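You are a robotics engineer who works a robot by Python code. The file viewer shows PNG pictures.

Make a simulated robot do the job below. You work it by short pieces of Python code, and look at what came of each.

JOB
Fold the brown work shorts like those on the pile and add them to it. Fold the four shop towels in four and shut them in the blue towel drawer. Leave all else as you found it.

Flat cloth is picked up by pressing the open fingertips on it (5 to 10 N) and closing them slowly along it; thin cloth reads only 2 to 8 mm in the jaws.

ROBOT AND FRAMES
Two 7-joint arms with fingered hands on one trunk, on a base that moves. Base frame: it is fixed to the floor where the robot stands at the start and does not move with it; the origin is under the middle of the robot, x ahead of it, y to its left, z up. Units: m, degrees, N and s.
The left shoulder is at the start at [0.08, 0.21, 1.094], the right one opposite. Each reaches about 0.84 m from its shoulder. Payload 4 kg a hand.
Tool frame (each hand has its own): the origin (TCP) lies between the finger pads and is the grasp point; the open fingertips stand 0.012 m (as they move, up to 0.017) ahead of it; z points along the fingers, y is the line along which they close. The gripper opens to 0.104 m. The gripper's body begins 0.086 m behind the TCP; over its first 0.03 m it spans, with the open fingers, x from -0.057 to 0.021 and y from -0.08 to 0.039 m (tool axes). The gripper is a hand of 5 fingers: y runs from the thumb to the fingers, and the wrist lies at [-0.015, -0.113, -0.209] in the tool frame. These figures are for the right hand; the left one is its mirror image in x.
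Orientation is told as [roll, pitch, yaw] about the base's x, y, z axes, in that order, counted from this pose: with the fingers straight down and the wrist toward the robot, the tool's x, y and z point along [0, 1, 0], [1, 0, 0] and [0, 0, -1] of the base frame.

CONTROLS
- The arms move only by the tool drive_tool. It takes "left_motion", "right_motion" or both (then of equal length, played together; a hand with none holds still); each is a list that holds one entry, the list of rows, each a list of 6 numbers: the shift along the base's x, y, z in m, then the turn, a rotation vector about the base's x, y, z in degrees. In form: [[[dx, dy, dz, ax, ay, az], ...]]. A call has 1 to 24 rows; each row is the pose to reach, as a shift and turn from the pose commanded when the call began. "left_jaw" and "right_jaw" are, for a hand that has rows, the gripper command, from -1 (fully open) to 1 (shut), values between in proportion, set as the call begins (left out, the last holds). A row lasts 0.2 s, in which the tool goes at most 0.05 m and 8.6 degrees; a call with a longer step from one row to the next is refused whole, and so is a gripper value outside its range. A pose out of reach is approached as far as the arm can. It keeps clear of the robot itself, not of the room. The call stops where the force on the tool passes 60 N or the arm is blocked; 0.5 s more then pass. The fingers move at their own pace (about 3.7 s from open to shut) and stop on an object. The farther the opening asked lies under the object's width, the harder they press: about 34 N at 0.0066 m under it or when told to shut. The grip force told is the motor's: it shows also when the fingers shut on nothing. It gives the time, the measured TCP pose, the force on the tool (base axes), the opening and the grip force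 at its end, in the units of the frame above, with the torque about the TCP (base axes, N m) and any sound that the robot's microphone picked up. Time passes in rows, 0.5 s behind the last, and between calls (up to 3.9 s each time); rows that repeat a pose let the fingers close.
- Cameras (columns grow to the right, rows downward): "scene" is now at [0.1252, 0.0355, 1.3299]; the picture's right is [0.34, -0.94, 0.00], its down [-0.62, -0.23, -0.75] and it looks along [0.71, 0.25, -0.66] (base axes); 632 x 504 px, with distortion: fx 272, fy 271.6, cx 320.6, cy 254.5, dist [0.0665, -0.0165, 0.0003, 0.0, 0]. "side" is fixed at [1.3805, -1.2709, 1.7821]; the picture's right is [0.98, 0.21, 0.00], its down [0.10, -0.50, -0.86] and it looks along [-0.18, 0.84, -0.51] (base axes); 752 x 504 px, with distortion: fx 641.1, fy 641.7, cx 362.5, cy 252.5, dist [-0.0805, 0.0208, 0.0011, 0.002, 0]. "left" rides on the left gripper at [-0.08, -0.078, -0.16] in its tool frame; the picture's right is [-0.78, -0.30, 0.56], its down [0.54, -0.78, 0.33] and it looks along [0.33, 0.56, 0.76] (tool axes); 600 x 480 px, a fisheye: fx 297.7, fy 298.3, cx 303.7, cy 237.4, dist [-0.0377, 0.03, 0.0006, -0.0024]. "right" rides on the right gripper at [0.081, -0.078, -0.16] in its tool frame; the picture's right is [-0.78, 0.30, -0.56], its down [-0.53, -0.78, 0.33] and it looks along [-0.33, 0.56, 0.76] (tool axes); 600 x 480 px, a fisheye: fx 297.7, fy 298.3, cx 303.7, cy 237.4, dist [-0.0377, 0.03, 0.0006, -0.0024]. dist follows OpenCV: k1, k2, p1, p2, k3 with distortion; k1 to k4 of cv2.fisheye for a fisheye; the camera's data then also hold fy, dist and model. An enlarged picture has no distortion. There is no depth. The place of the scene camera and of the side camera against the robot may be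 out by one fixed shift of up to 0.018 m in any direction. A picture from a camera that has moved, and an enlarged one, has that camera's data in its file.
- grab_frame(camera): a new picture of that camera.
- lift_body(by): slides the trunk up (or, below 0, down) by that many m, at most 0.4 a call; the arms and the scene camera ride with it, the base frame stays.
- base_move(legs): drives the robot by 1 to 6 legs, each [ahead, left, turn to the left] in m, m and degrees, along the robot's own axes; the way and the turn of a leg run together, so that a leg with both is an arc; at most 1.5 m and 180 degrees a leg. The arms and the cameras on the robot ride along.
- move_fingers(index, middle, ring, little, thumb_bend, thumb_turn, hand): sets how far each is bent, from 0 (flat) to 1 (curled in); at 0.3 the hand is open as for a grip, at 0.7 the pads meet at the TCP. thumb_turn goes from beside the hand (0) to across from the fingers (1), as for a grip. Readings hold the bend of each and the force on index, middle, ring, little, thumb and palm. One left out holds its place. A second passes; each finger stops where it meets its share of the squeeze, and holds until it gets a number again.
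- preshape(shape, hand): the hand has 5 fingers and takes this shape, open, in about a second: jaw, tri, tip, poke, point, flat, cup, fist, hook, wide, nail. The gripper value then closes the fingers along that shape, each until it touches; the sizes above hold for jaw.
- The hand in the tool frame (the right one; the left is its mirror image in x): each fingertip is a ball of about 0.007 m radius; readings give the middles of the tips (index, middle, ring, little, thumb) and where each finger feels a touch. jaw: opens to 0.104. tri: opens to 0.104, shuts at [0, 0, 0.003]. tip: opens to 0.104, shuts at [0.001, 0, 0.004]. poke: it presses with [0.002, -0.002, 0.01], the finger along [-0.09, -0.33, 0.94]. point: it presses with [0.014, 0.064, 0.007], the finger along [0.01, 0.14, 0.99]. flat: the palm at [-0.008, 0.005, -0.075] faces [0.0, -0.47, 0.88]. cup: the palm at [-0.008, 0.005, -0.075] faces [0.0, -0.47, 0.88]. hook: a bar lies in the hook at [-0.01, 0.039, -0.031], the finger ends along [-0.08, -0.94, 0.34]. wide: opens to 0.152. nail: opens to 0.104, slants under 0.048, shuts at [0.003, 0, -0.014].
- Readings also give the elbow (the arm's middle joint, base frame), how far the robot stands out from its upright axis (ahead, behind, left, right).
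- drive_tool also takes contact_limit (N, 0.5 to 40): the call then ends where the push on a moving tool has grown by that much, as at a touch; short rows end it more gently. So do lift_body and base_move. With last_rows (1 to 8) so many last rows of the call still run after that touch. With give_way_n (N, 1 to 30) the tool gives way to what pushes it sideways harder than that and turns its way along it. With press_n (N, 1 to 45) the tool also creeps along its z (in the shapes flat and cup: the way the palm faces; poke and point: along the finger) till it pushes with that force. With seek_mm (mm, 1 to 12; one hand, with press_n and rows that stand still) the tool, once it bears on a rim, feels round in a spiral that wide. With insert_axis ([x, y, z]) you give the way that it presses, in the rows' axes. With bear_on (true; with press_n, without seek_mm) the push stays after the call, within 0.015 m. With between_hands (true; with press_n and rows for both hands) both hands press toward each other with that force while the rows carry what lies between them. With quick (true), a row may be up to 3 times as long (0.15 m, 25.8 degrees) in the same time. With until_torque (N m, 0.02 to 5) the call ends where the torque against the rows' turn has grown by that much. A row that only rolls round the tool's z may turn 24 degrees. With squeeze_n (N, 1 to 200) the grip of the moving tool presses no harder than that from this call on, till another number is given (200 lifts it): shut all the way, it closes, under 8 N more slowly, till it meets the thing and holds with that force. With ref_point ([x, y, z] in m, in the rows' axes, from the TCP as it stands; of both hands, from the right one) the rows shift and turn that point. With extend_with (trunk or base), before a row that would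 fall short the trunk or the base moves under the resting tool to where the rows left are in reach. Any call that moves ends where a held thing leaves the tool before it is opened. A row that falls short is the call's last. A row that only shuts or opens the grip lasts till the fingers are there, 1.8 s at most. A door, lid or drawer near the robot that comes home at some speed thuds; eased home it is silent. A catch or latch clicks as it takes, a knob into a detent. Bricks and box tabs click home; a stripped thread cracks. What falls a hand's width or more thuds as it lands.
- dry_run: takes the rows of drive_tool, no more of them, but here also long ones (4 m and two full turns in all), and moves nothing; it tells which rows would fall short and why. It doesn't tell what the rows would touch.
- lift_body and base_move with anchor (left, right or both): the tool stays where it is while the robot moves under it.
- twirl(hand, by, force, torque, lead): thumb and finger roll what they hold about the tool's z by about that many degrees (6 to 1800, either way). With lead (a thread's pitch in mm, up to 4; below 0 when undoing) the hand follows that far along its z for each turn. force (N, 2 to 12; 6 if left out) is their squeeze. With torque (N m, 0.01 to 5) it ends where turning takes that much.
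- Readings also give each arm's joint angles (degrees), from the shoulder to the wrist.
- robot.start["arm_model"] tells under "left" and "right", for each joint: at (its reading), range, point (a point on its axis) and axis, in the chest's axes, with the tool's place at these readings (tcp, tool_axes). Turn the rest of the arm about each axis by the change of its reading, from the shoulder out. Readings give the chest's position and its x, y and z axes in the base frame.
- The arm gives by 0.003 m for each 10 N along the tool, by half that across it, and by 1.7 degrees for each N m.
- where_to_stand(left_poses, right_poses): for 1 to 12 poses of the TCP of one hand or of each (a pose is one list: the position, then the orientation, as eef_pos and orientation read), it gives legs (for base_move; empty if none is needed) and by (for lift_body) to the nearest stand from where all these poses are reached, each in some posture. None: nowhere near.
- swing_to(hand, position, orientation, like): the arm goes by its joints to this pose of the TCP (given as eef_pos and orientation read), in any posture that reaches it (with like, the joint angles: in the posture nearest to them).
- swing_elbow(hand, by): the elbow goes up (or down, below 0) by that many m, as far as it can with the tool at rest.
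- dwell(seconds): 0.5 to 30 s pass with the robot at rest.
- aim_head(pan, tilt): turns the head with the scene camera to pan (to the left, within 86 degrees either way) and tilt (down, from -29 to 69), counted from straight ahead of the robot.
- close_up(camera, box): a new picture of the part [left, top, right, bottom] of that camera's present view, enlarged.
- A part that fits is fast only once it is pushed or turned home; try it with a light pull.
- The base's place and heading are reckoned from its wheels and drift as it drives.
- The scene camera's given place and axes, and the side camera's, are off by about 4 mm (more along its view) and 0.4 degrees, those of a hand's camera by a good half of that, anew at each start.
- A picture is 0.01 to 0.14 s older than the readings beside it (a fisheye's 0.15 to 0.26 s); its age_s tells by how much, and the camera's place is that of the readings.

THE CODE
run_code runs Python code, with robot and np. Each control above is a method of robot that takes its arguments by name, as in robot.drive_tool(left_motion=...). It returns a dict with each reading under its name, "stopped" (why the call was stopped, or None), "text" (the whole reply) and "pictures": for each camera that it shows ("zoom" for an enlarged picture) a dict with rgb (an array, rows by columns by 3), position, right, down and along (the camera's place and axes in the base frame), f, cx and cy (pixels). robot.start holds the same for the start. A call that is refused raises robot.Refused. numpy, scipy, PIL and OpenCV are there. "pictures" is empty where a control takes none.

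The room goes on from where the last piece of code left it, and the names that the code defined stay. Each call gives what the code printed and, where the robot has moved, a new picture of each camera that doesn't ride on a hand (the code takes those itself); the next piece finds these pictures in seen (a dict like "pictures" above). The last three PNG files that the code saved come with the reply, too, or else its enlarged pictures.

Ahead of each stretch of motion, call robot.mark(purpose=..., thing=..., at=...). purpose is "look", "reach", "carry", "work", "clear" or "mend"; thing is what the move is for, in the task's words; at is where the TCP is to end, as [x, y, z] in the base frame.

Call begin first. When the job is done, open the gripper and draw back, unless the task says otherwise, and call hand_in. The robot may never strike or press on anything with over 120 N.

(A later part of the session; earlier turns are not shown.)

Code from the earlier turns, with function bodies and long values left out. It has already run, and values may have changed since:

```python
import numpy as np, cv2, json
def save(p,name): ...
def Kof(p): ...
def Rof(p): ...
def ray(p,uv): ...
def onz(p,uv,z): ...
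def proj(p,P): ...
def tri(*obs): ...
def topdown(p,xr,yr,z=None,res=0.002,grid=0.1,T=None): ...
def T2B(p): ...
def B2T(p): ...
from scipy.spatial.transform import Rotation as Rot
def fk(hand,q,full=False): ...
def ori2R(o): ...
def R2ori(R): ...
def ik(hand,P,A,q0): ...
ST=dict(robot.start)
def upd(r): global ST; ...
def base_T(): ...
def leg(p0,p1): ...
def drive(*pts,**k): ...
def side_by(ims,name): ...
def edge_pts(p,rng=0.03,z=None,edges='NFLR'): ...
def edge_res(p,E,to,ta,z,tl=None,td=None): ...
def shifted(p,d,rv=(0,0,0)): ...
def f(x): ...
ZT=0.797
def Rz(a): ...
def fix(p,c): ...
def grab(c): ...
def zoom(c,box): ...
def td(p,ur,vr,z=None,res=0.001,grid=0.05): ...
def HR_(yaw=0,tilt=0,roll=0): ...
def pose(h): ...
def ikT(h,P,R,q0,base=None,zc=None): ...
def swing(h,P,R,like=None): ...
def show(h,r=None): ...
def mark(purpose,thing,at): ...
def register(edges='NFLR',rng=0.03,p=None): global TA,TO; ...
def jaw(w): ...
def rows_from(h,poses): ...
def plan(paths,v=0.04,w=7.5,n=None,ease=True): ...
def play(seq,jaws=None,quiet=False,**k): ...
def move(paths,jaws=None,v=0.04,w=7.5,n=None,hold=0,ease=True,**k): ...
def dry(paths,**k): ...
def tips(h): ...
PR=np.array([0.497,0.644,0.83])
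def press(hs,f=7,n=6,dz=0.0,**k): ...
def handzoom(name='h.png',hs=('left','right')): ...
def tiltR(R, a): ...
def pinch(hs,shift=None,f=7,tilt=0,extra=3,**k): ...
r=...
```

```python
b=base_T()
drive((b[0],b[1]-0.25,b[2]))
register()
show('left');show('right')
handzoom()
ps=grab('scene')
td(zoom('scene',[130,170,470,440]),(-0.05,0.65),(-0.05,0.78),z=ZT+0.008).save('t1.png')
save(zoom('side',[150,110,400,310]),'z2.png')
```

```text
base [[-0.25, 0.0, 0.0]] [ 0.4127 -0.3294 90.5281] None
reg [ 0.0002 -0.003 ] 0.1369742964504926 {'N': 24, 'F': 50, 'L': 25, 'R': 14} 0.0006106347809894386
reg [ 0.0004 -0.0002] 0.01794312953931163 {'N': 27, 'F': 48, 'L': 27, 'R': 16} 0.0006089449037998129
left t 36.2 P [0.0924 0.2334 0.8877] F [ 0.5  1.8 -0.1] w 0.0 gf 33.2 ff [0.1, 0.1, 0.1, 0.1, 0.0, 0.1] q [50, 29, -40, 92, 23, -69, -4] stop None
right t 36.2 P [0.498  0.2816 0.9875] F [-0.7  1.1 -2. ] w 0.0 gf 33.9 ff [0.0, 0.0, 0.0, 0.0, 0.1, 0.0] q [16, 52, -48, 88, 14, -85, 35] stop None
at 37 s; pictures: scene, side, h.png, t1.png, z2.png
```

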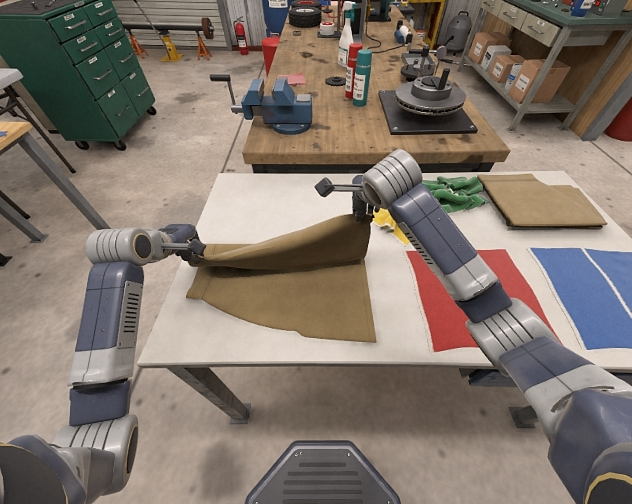

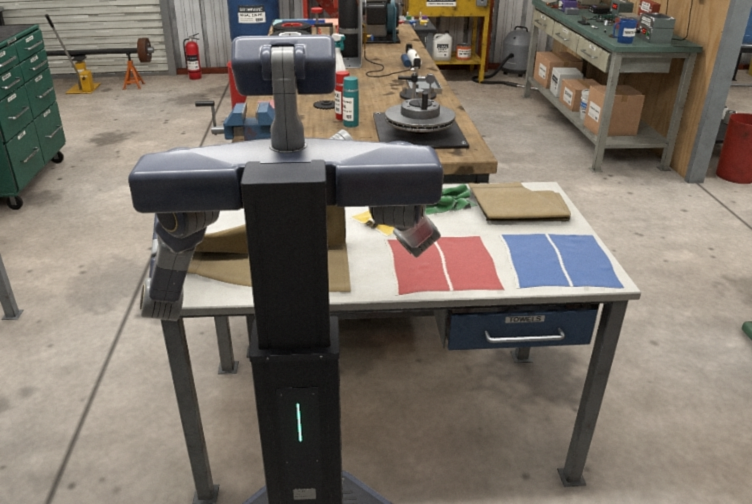

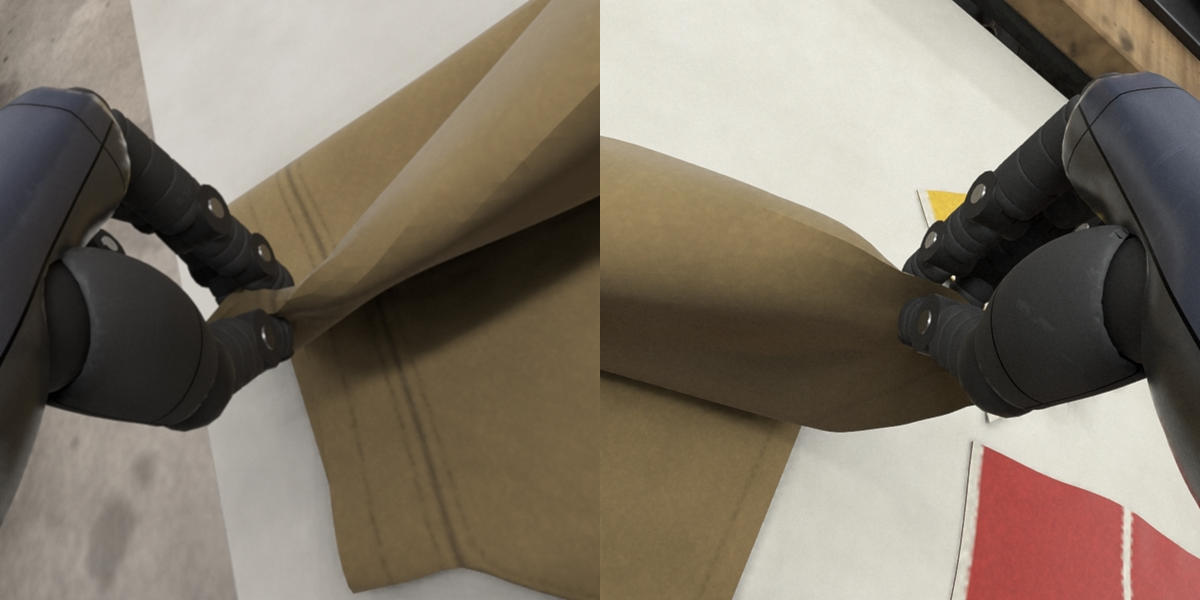

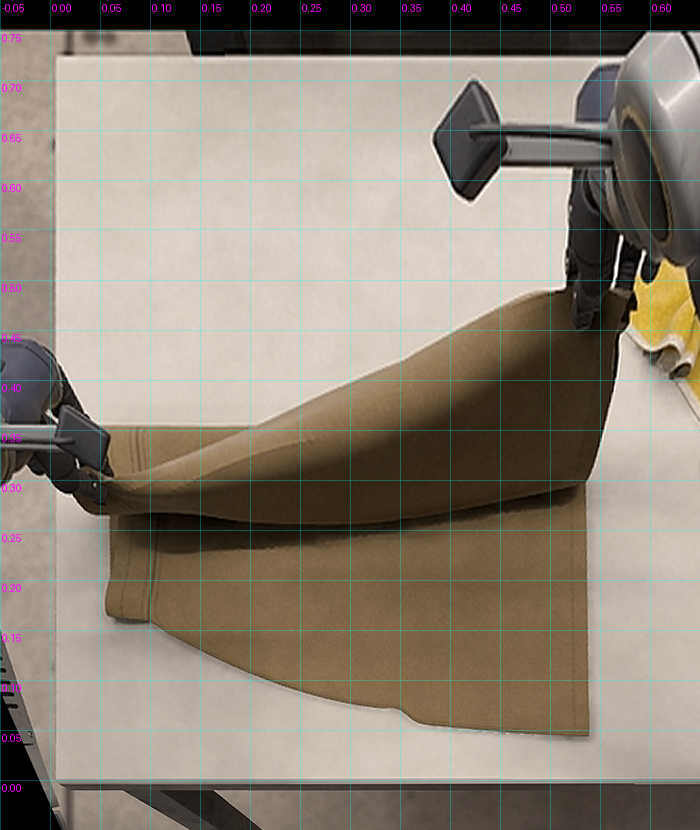

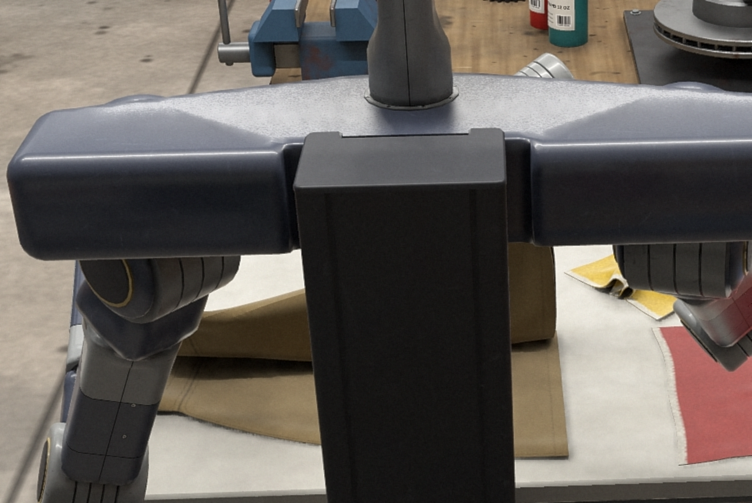

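```python
pa={'left':[((0.091,0.212,0.872),HR_(0,28)),((0.090,0.198,0.842),HR_(0,45))],
    'right':[((0.499,0.145,0.935),HR_(0,28)),((0.501,0.080,0.843),HR_(-3,45))]}
d=dry(pa)
if 'every row is in reach' in d['text']:
    r=move(pa,v=0.028,w=5)
    handzoom()
    td(zoom('scene',[120,170,470,440]),(-0.05,0.65),(-0.05,0.5),z=ZT+0.010).save('t1.png')
    save(zoom('side',[150,160,400,330]),'z2.png')
```

```text
every row is in reach
left fingertips at the last pose, as now bent (base frame): [[0.574, 0.164, 0.841], [0.56, 0.16, 0.842], [0.542, 0.147, 0.842], [0.531, 0.136, 0.851], [0.57, 0.151, 0.833]]
right fingertips at the last pose, as now bent (base frame): [[0.99, 0.165, 0.842], [1.007, 0.167, 0.84], [1.023, 0.168, 0.842], [1.039, 0.164, 0.853], [0.997, 0.154, 0.834]]
left t 40.4 P [0.0903 0.1973 0.8423] F [ 2.6  0.  -0.4] w 0.0 gf 34.6 ff [0.0, 0.0, 0.0, 0.1, 0.1, 0.0] q [67, -6, -33, 90, 80, -34, -88] stop None
right t 40.4 P [0.501  0.0793 0.843 ] F [-3.5  0.6  0.2] w 0.0 gf 33.9 ff [0.1, 0.0, 0.0, 0.1, 0.0, 0.0] q [-8, -29, -23, 104, -106, -33, 101] stop None
at 41 s; pictures: scene, side, h.png, t1.png, z2.png
```

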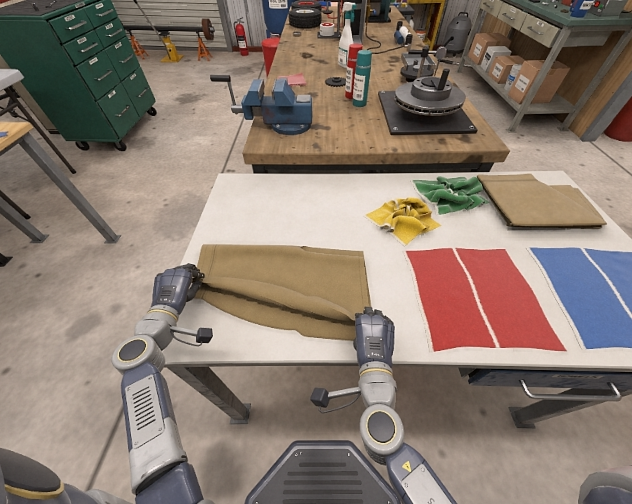

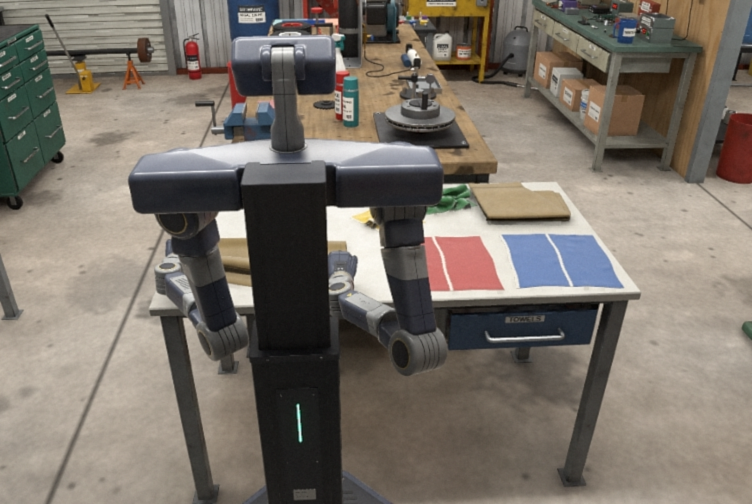

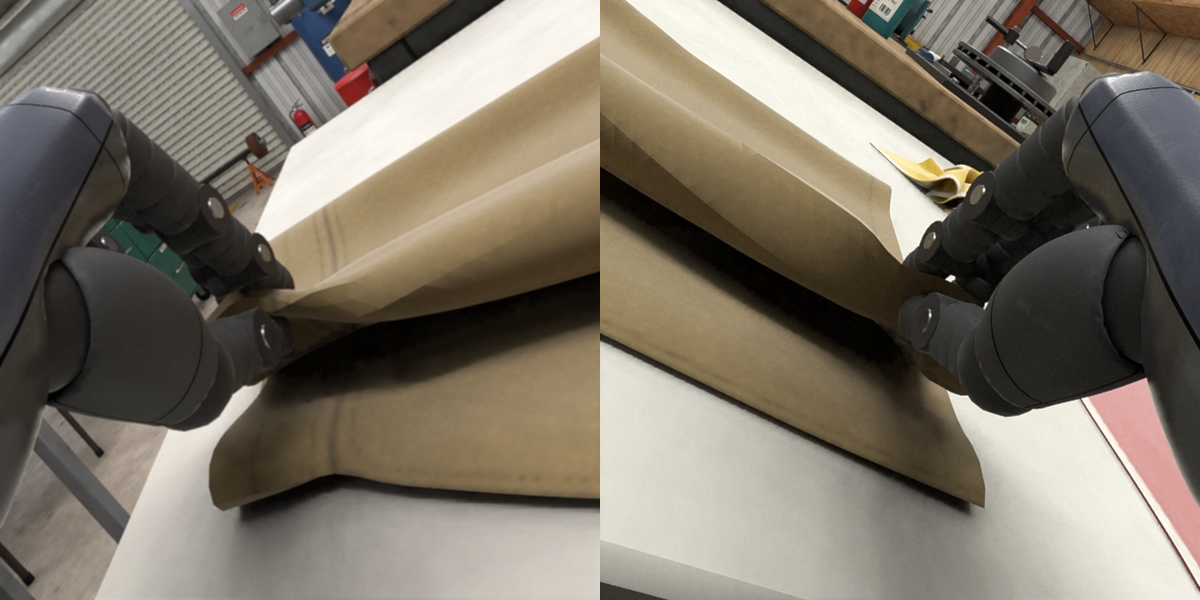

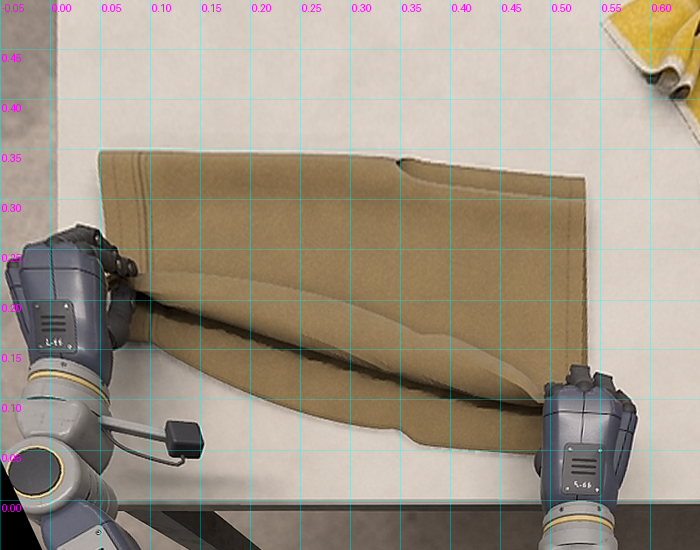

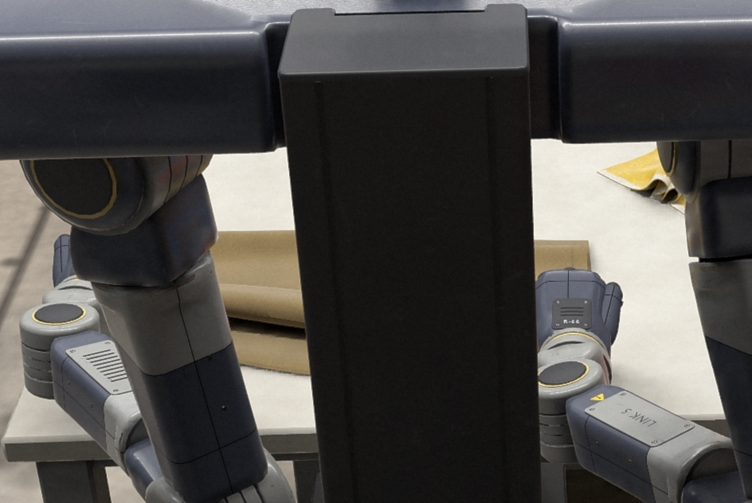

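```python
zr=zoom('right',[160,170,410,390]);zl=zoom('left',[200,170,450,390]);zs=zoom('scene',[190,230,390,370])
save(zs,'z1.png')
pl,pr=grab('left'),grab('right');side_by([pl,pr],'h.png')
def uvT(p,P): return proj(p,T2B(np.array(P,float)))[0]
def triT(*o):
    x,e=tri(*o);return B2T(x),np.round(e,4)
print(triT((zr,(146,146)),(zs,uvT(zs,(0.365,0.166,0.807)))))
```

```text
(array([0.3987, 0.1385, 0.8419]), array([0.0312, 0.0312]))
at 41 s; pictures: z1.png, h.png
```

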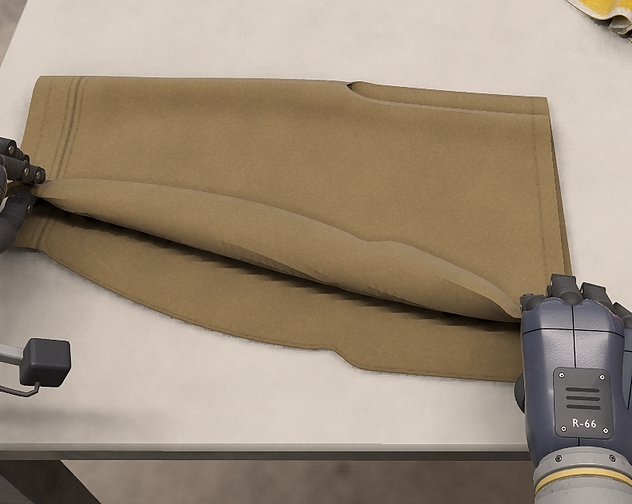

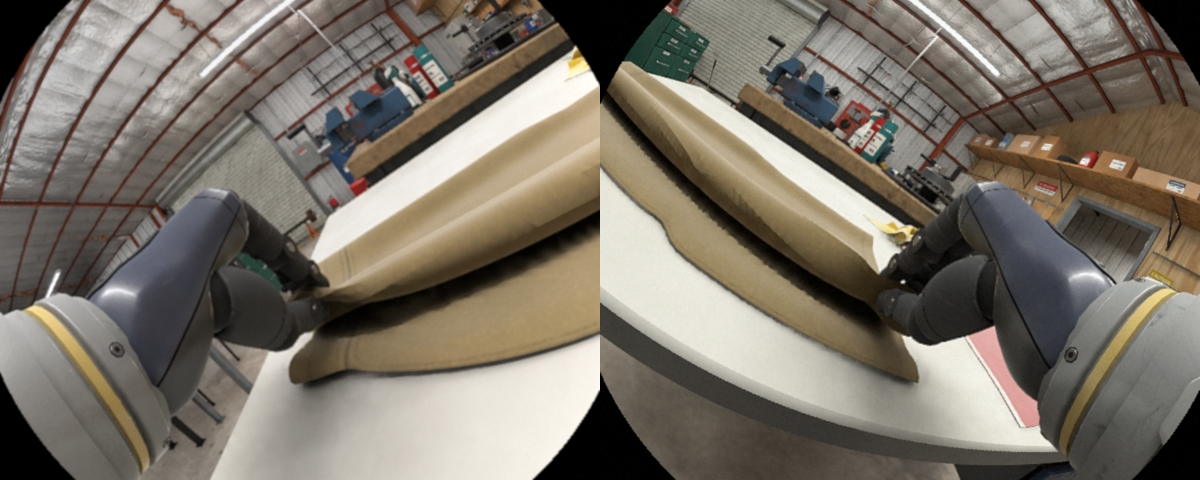

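```python
print(triT((pr,(88,143)),(zs,(368,241))))
print(triT((pr,(66,226)),(zs,(336,350))))
print(triT((pr,(272,236)),(zs,(551,115))))
print(triT((pl,(308,252)),(zs,(38,76))))
print(triT((pl,(292,380)),(zs,(12,250))))
save(zoom('right',[10,60,300,330]),'z1.png')
```

```text
(array([0.3507, 0.1251, 0.8468]), array([0.0285, 0.0285]))
(array([0.3516, 0.0728, 0.8018]), array([0.0004, 0.0004]))
(array([0.5328, 0.2909, 0.8192]), array([0.0019, 0.0019]))
(array([0.0635, 0.3195, 0.8393]), array([0.0032, 0.0032]))
(array([0.084 , 0.1419, 0.8248]), array([0.0071, 0.0071]))
at 41 s; pictures: z1.png
```

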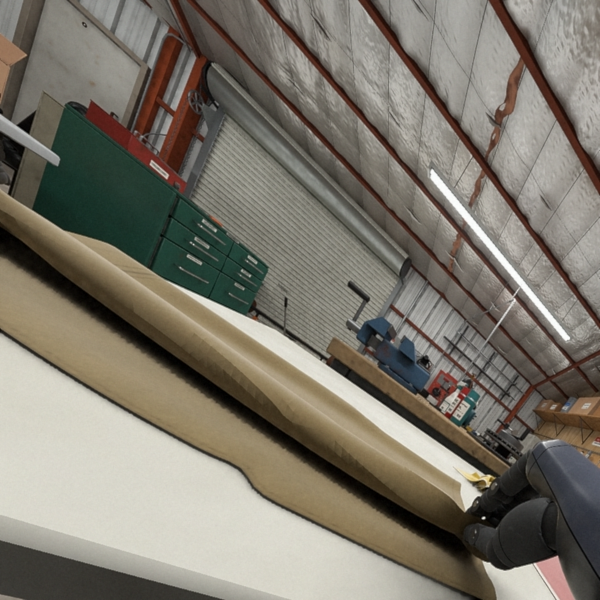

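```python
PLn,RLn=pose('left');PRn,RRn=pose('right')
mark('work','brown work shorts',PRn+[0,0.016,-0.003])
r=move({'left':[(PLn+[0,0.003,-0.002],None)],'right':[(PRn+[0,0.018,-0.003],None)]},v=0.012)
mark('clear','brown work shorts',PRn+[0.01,-0.08,0.09])
PLn,RLn=pose('left');PRn,RRn=pose('right')
seq=plan({'left':[(PLn+[0,-0.05,0.012],None),(PLn+[-0.03,-0.08,0.09],HR_(0,25))],'right':[(PRn+[0,-0.05,0.012],None),(PRn+[0.02,-0.06,0.09],HR_(0,25))]},v=0.025,w=6)
for h in seq: seq[h]=[(pose(h)[0]+[0,0,0.001*i],pose(h)[1]) for i in range(5)]+seq[h]
r=play(seq,{'left':0.05,'right':0.05})
zs=zoom('scene',[170,220,400,370]);save(zs,'z1.png')
td(zs,(-0.05,0.65),(-0.05,0.5),z=ZT+0.012).save('t1.png')
pl,pr=grab('left'),grab('right');side_by([pl,pr],'h.png')
```

```text
left t 41.8 P [0.0899 0.2006 0.8407] F [ 2.   0.8 -0.5] w 0.0 gf 34.1 ff [0.0, 0.1, 0.1, 0.0, 0.0, 0.0] q [67, -6, -34, 89, 81, -33, -88] stop None
right t 41.8 P [0.5013 0.098  0.84  ] F [-1.6  1.1 -0.4] w 0.0 gf 34.1 ff [0.0, 0.1, 0.1, 0.0, 0.0, 0.0] q [-7, -25, -22, 102, -104, -32, 100] stop None
left t 46.4 P [0.0597 0.121  0.9301] F [-0.6  1.4 -0.1] w 0.0497 gf 0.2 ff [0.0, 0.0, 0.0, 0.0, 0.1, 0.1] q [66, 1, -26, 117, 39, -68, -38] stop None
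right t 46.4 P [0.5211 0.0377 0.9299] F [-0.8 -0.7 -2.2] w 0.0497 gf 0.0 ff [0.0, 0.0, 0.0, 0.0, 0.0, 0.0] q [-2, -30, -28, 135, -40, -51, 28] stop None
at 46 s; pictures: scene, side, z1.png, t1.png, h.png
```

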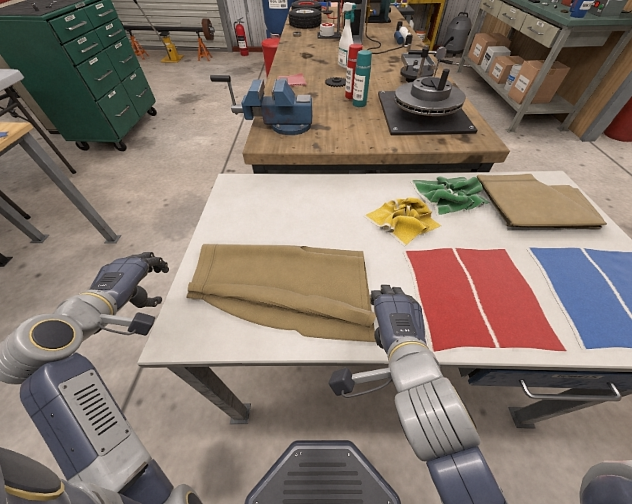

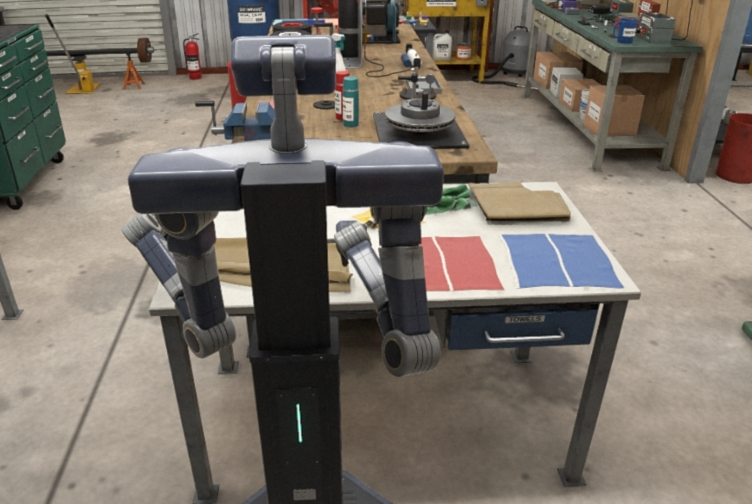

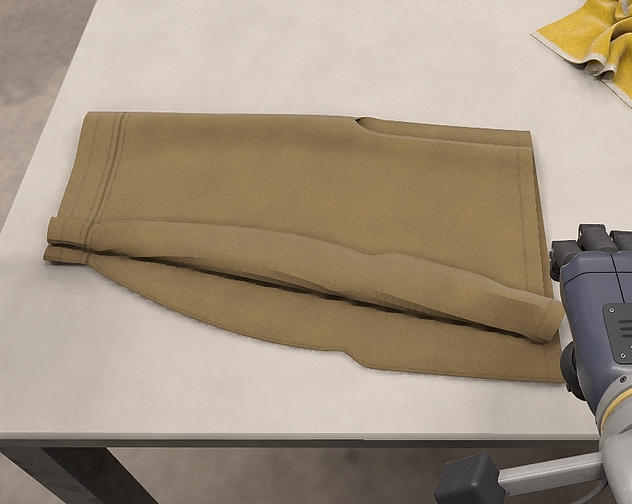

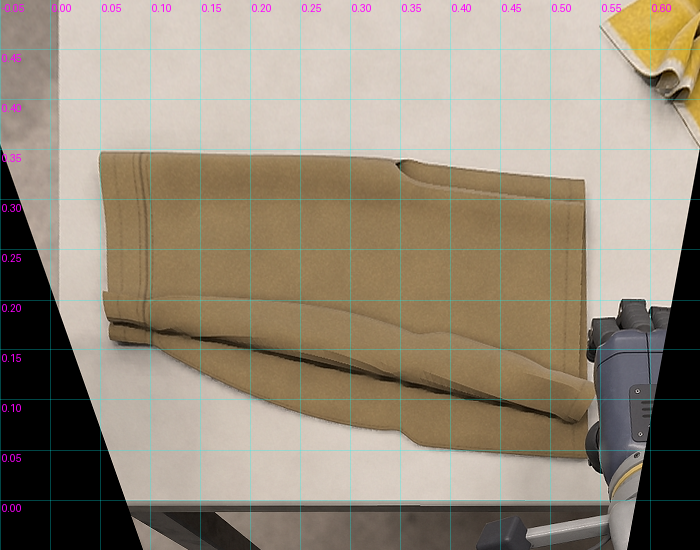

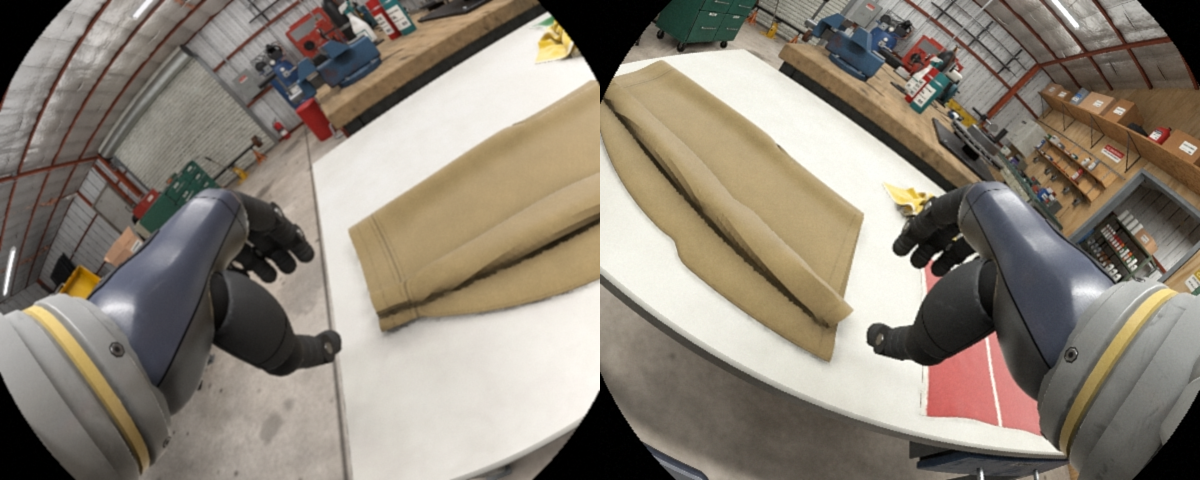

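```python
zr=zoom('right',[20,100,290,380]);zl=zoom('left',[330,150,600,360])
side_by([zl,zr],'h.png')
print(triT((pr,(252,313)),(zs,(563,303))))
print(triT((pr,(264,212)),(zs,(530,131))))
print(triT((pr,(229,361)),(zs,(561,383))))
print(triT((pl,(349,229)),(zs,(86,112))))
print(triT((pl,(382,331)),(zs,(44,260))))
ims=[td(p,(0.0,0.6),(0.0,0.4),z=ZT+0.03,res=0.001) for p in (zs,pr,pl)]
side_by(ims,'t1.png')
```

```text
(array([0.547 , 0.116 , 0.8065]), array([0.002, 0.002]))
(array([0.5338, 0.3256, 0.803 ]), array([0.002, 0.002]))
(array([0.5335, 0.0416, 0.8097]), array([0.0003, 0.0003]))
(array([0.054 , 0.3397, 0.8168]), array([0.0011, 0.0011]))
(array([0.0543, 0.1669, 0.7968]), array([0.0003, 0.0003]))
at 46 s; pictures: h.png, t1.png
```

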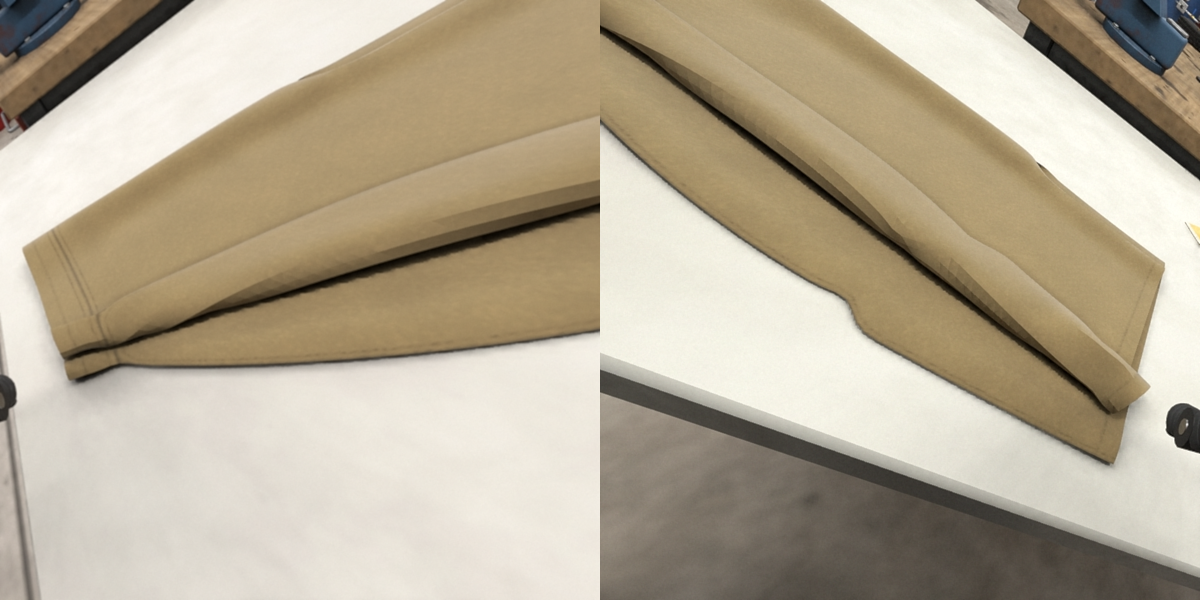

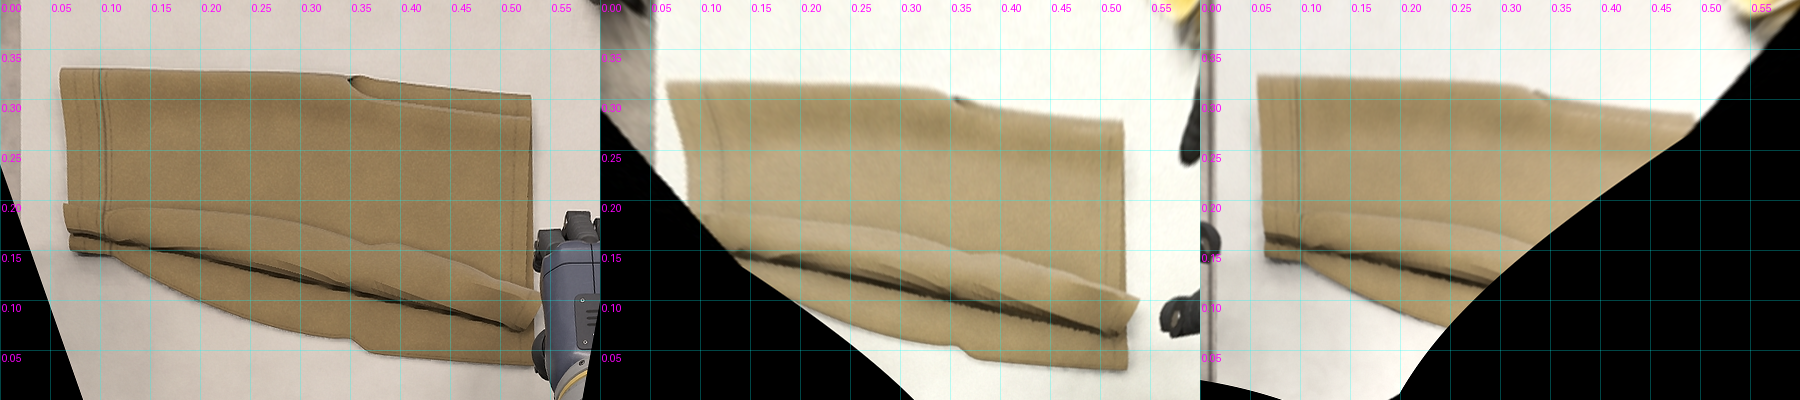

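```python
def tcp_for(tip,R,loc): return np.array(tip)-R@np.array(loc)
Rs=HR_(-12,-8)
locL=(0.003,0.059,0.0035);locR=(-0.003,0.059,0.0035)
tL=np.array([0.175,0.228,0.817]);tR=np.array([0.410,0.183,0.817])
PL=tcp_for(tL,Rs,locL);PR=tcp_for(tR,Rs,locR)
pa={'left':[(PL+[-0.01,0,0.045],HR_(-10,-3)),(PL,Rs)],'right':[(PR+[0.01,0,0.045],HR_(-10,-3)),(PR,Rs)]}
dsw=np.array([-0.208,-0.978,0])
d=dry({h:pa[h]+[(pa[h][-1][0]+dsw*0.15,None)] for h in pa})
if 'every row is in reach' in d['text']:
    mark('mend','brown work shorts',PR)
    r=move(pa,{'left':0.104,'right':0.104},v=0.03,w=6)
    print(tips('left'),tips('right'))
    handzoom()
```

```text
every row is in reach
left fingertips at the last pose, as now bent (base frame): [[0.666, 0.033, 0.82], [0.649, 0.033, 0.82], [0.633, 0.031, 0.823], [0.617, 0.035, 0.836], [0.665, -0.031, 0.83]]
right fingertips at the last pose, as now bent (base frame): [[0.885, 0.056, 0.82], [0.902, 0.058, 0.82], [0.919, 0.061, 0.824], [0.934, 0.065, 0.836], [0.897, -0.008, 0.83]]
left t 48.7 P [0.1655 0.1703 0.8288] F [0.9 0.9 1.5] w 0.097 gf 0.0 ff [0.0, 0.0, 0.0, 0.0, 0.1, 0.1] q [44, 24, -44, 93, 22, -81, -10] stop None
right t 48.7 P [0.3948 0.1265 0.8285] F [-0.6 -0.1  0.2] w 0.0988 gf 0.0 ff [0.1, 0.0, 0.0, 0.0, 0.0, 0.0] q [-11, 26, -38, 88, -9, -94, 58] stop None
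[[0.1839 0.2248 0.8183]
 [0.1671 0.228  0.8171]
 [0.1518 0.2337 0.8204]
 [0.1363 0.2385 0.8385]
 [0.152  0.1117 0.8363]] [[0.4008 0.1836 0.8175]
 [0.4175 0.1807 0.8163]
 [0.4345 0.1786 0.82  ]
 [0.4496 0.1757 0.8399]
 [0.382  0.0695 0.8346]]
at 51 s; pictures: scene, side, h.png
```

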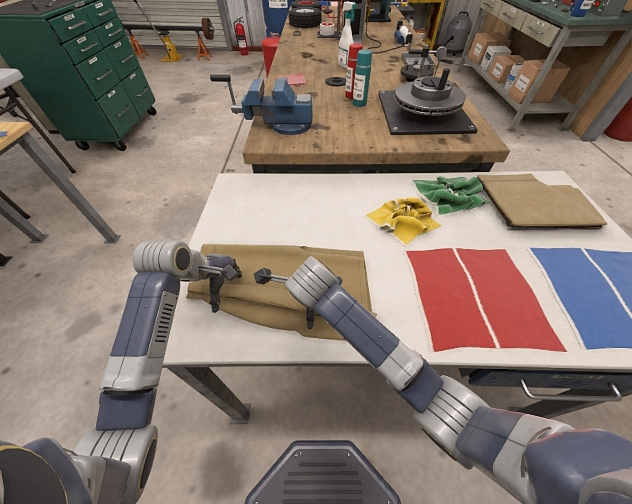

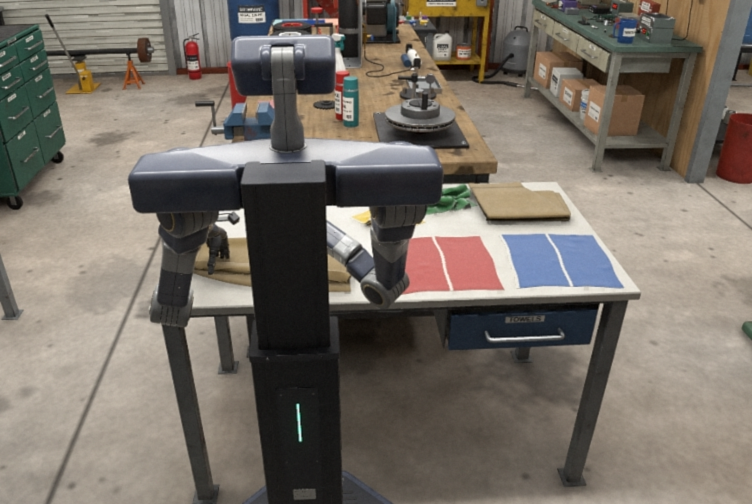

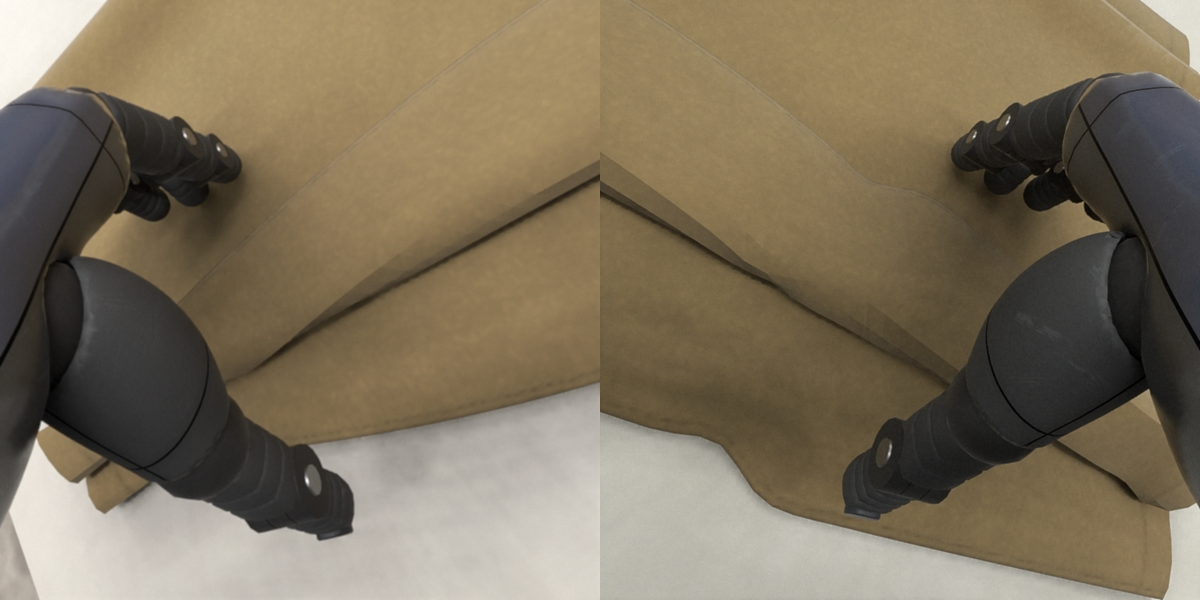

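```python
mark('mend','brown work shorts',PR+dsw*0.15)
r=move({h:[(pose(h)[0]+dsw*0.07,None)] for h in('left','right')},v=0.013)
handzoom()
zs=zoom('scene',[170,220,400,370]);save(zs,'z1.png')
```

```text
left t 53.1 P [0.1512 0.1015 0.8287] F [ 0.4 -0.   0.8] w 0.097 gf 0.1 ff [0.0, 0.0, 0.0, 0.0, 0.1, 0.1] q [55, 10, -42, 106, 18, -86, -21] stop None
right t 53.1 P [0.3805 0.0583 0.8281] F [ 0.1 -1.  -1.4] w 0.0988 gf 0.0 ff [0.0, 0.1, 0.0, 0.0, 0.1, 0.1] q [-14, 19, -41, 97, -15, -99, 63] stop None
at 56 s; pictures: scene, side, h.png, z1.png
```

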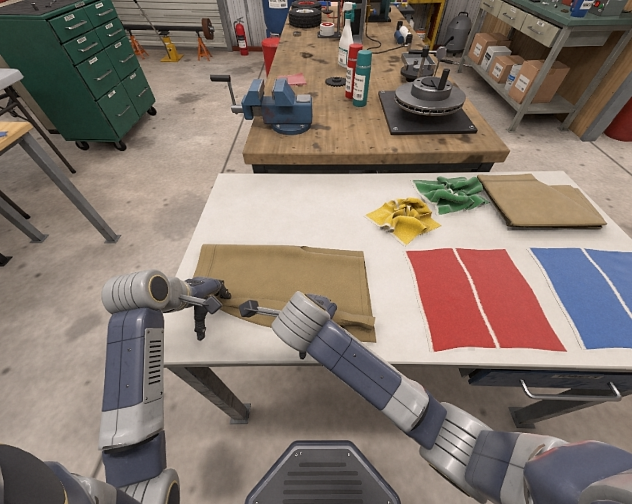

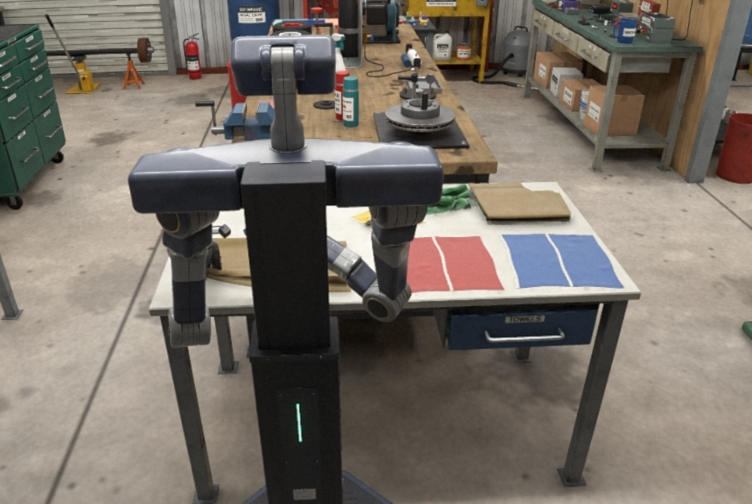

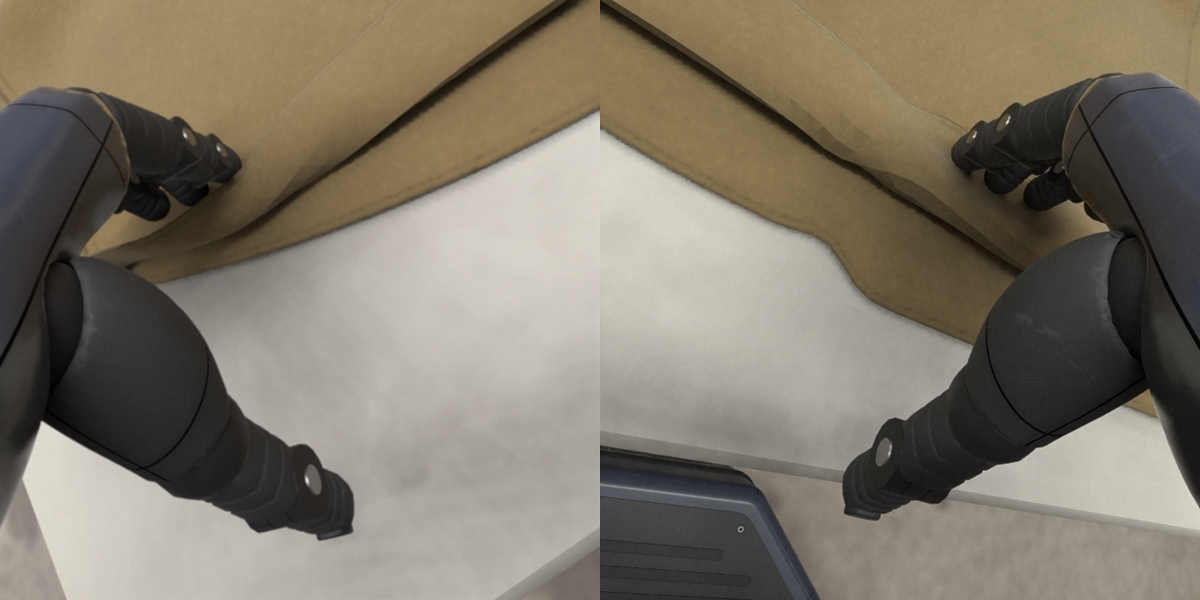

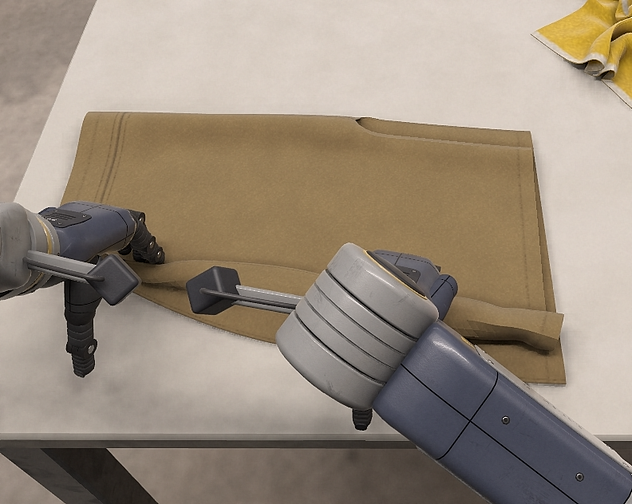

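```python
r=move({'left':[(pose('left')[0]+dsw*0.02+[0,0,-0.0005],None),(pose('left')[0]+dsw*0.075+[0,0,-0.0005],None)],
        'right':[(pose('right')[0]+dsw*0.015+[0,0,-0.001],None),(pose('right')[0]+dsw*0.075+[0,0,-0.001],None)]},v=0.013)
handzoom()
zs=zoom('scene',[170,220,400,370]);save(zs,'z1.png')
```

```text
left t 60.2 P [0.1358 0.0283 0.8283] F [-0.5  0.6  0.9] w 0.097 gf 0.1 ff [0.1, 0.1, 0.1, 0.0, 0.0, 0.0] q [62, -6, -34, 118, 16, -90, -39] stop None
right t 60.2 P [ 0.3651 -0.0152  0.8277] F [ 0.1 -0.1  0. ] w 0.0988 gf 0.0 ff [0.1, 0.0, 0.0, 0.0, 0.0, 0.0] q [-21, 13, -45, 104, -20, -105, 71] stop None
at 63 s; pictures: scene, side, h.png, z1.png
```

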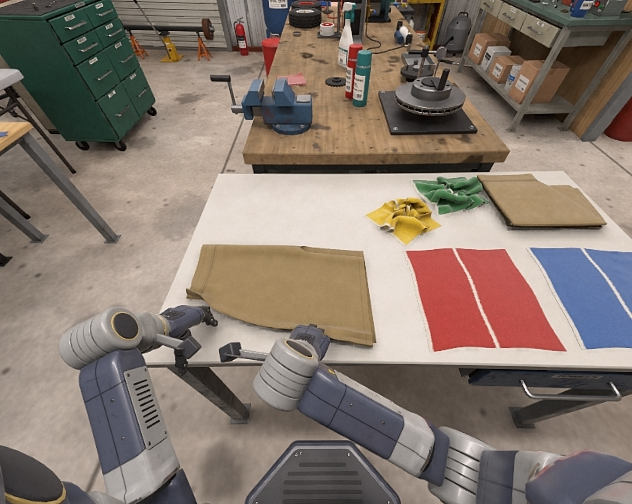

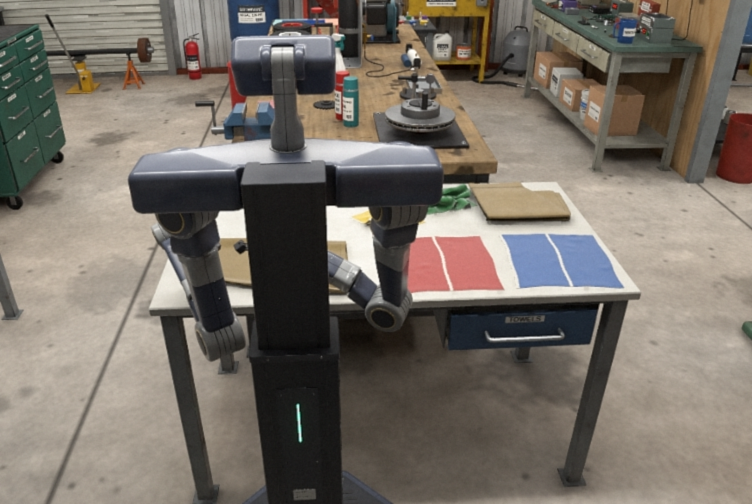

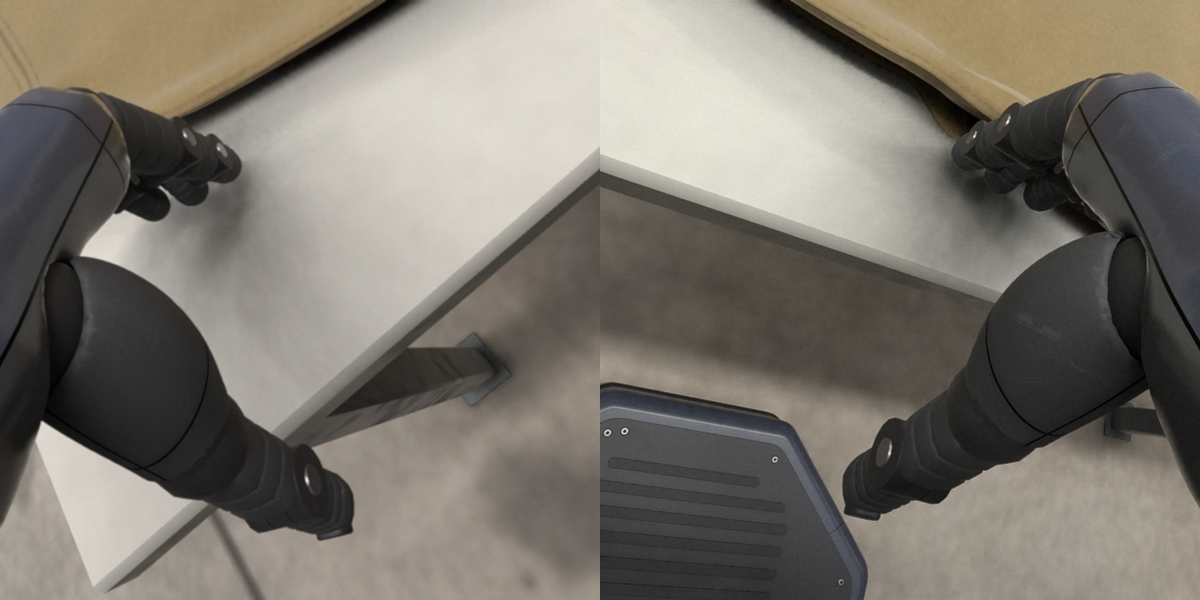

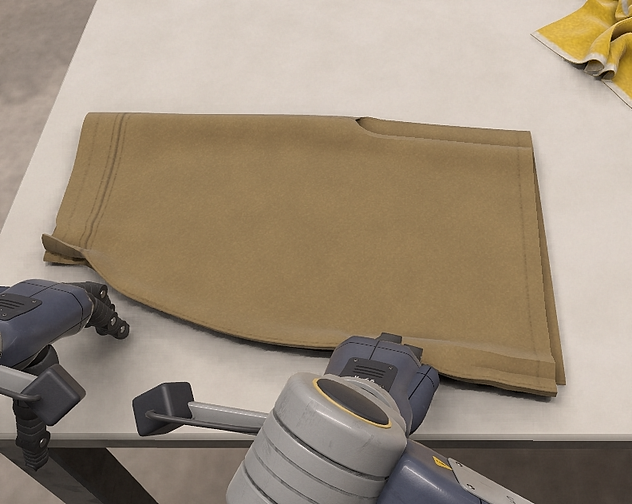

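```python
Rs=HR_(0,-8)
tL=np.array([0.083,0.218,0.818]);PL=tcp_for(tL,Rs,locL)
P0=pose('left')[0];P1=pose('right')[0]
pa={'left':[(P0+[-0.01,0.01,0.035],HR_(-9,-5)),(PL+[0,-0.02,0.04],HR_(-2,-6)),(PL,Rs)],
    'right':[(P1+[0.005,0.0,0.04],HR_(-5,-2)),((0.40,0.02,0.91),HR_(12,3)),((0.43,0.04,0.93),HR_(25,5))]}
d=dry(pa)
mark('mend','brown work shorts',PL)
r=move(pa,{'right':0.045},v=0.03,w=6)
zs=zoom('scene',[170,220,400,370]);save(zs,'z1.png')
handzoom(hs=('left',))
td(zs,(-0.05,0.65),(-0.05,0.5),z=ZT+0.012).save('t1.png')
```

```text
every row is in reach
left fingertips at the last pose, as now bent (base frame): [[0.566, 0.175, 0.819], [0.549, 0.171, 0.818], [0.534, 0.167, 0.821], [0.518, 0.164, 0.84], [0.593, 0.062, 0.837]]
right fingertips at the last pose, as now bent (base frame): [[0.897, 0.142, 0.932], [0.909, 0.154, 0.931], [0.921, 0.166, 0.935], [0.935, 0.172, 0.954], [0.979, 0.059, 0.923]]
left t 67.9 P [0.0859 0.16   0.8297] F [ 1.  -0.2  1.2] w 0.097 gf 0.1 ff [0.0, 0.1, 0.0, 0.0, 0.0, 0.0] q [52, 23, -40, 92, 20, -81, -9] stop None
right t 67.9 P [0.4301 0.041  0.9299] F [-0.2 -0.8  0.1] w 0.0452 gf 0.1 ff [0.0, 0.0, 0.0, 0.1, 0.1, 0.0] q [1, 6, -37, 127, -5, -91, 11] stop None
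at 70 s; pictures: scene, side, z1.png, h.png, t1.png
```

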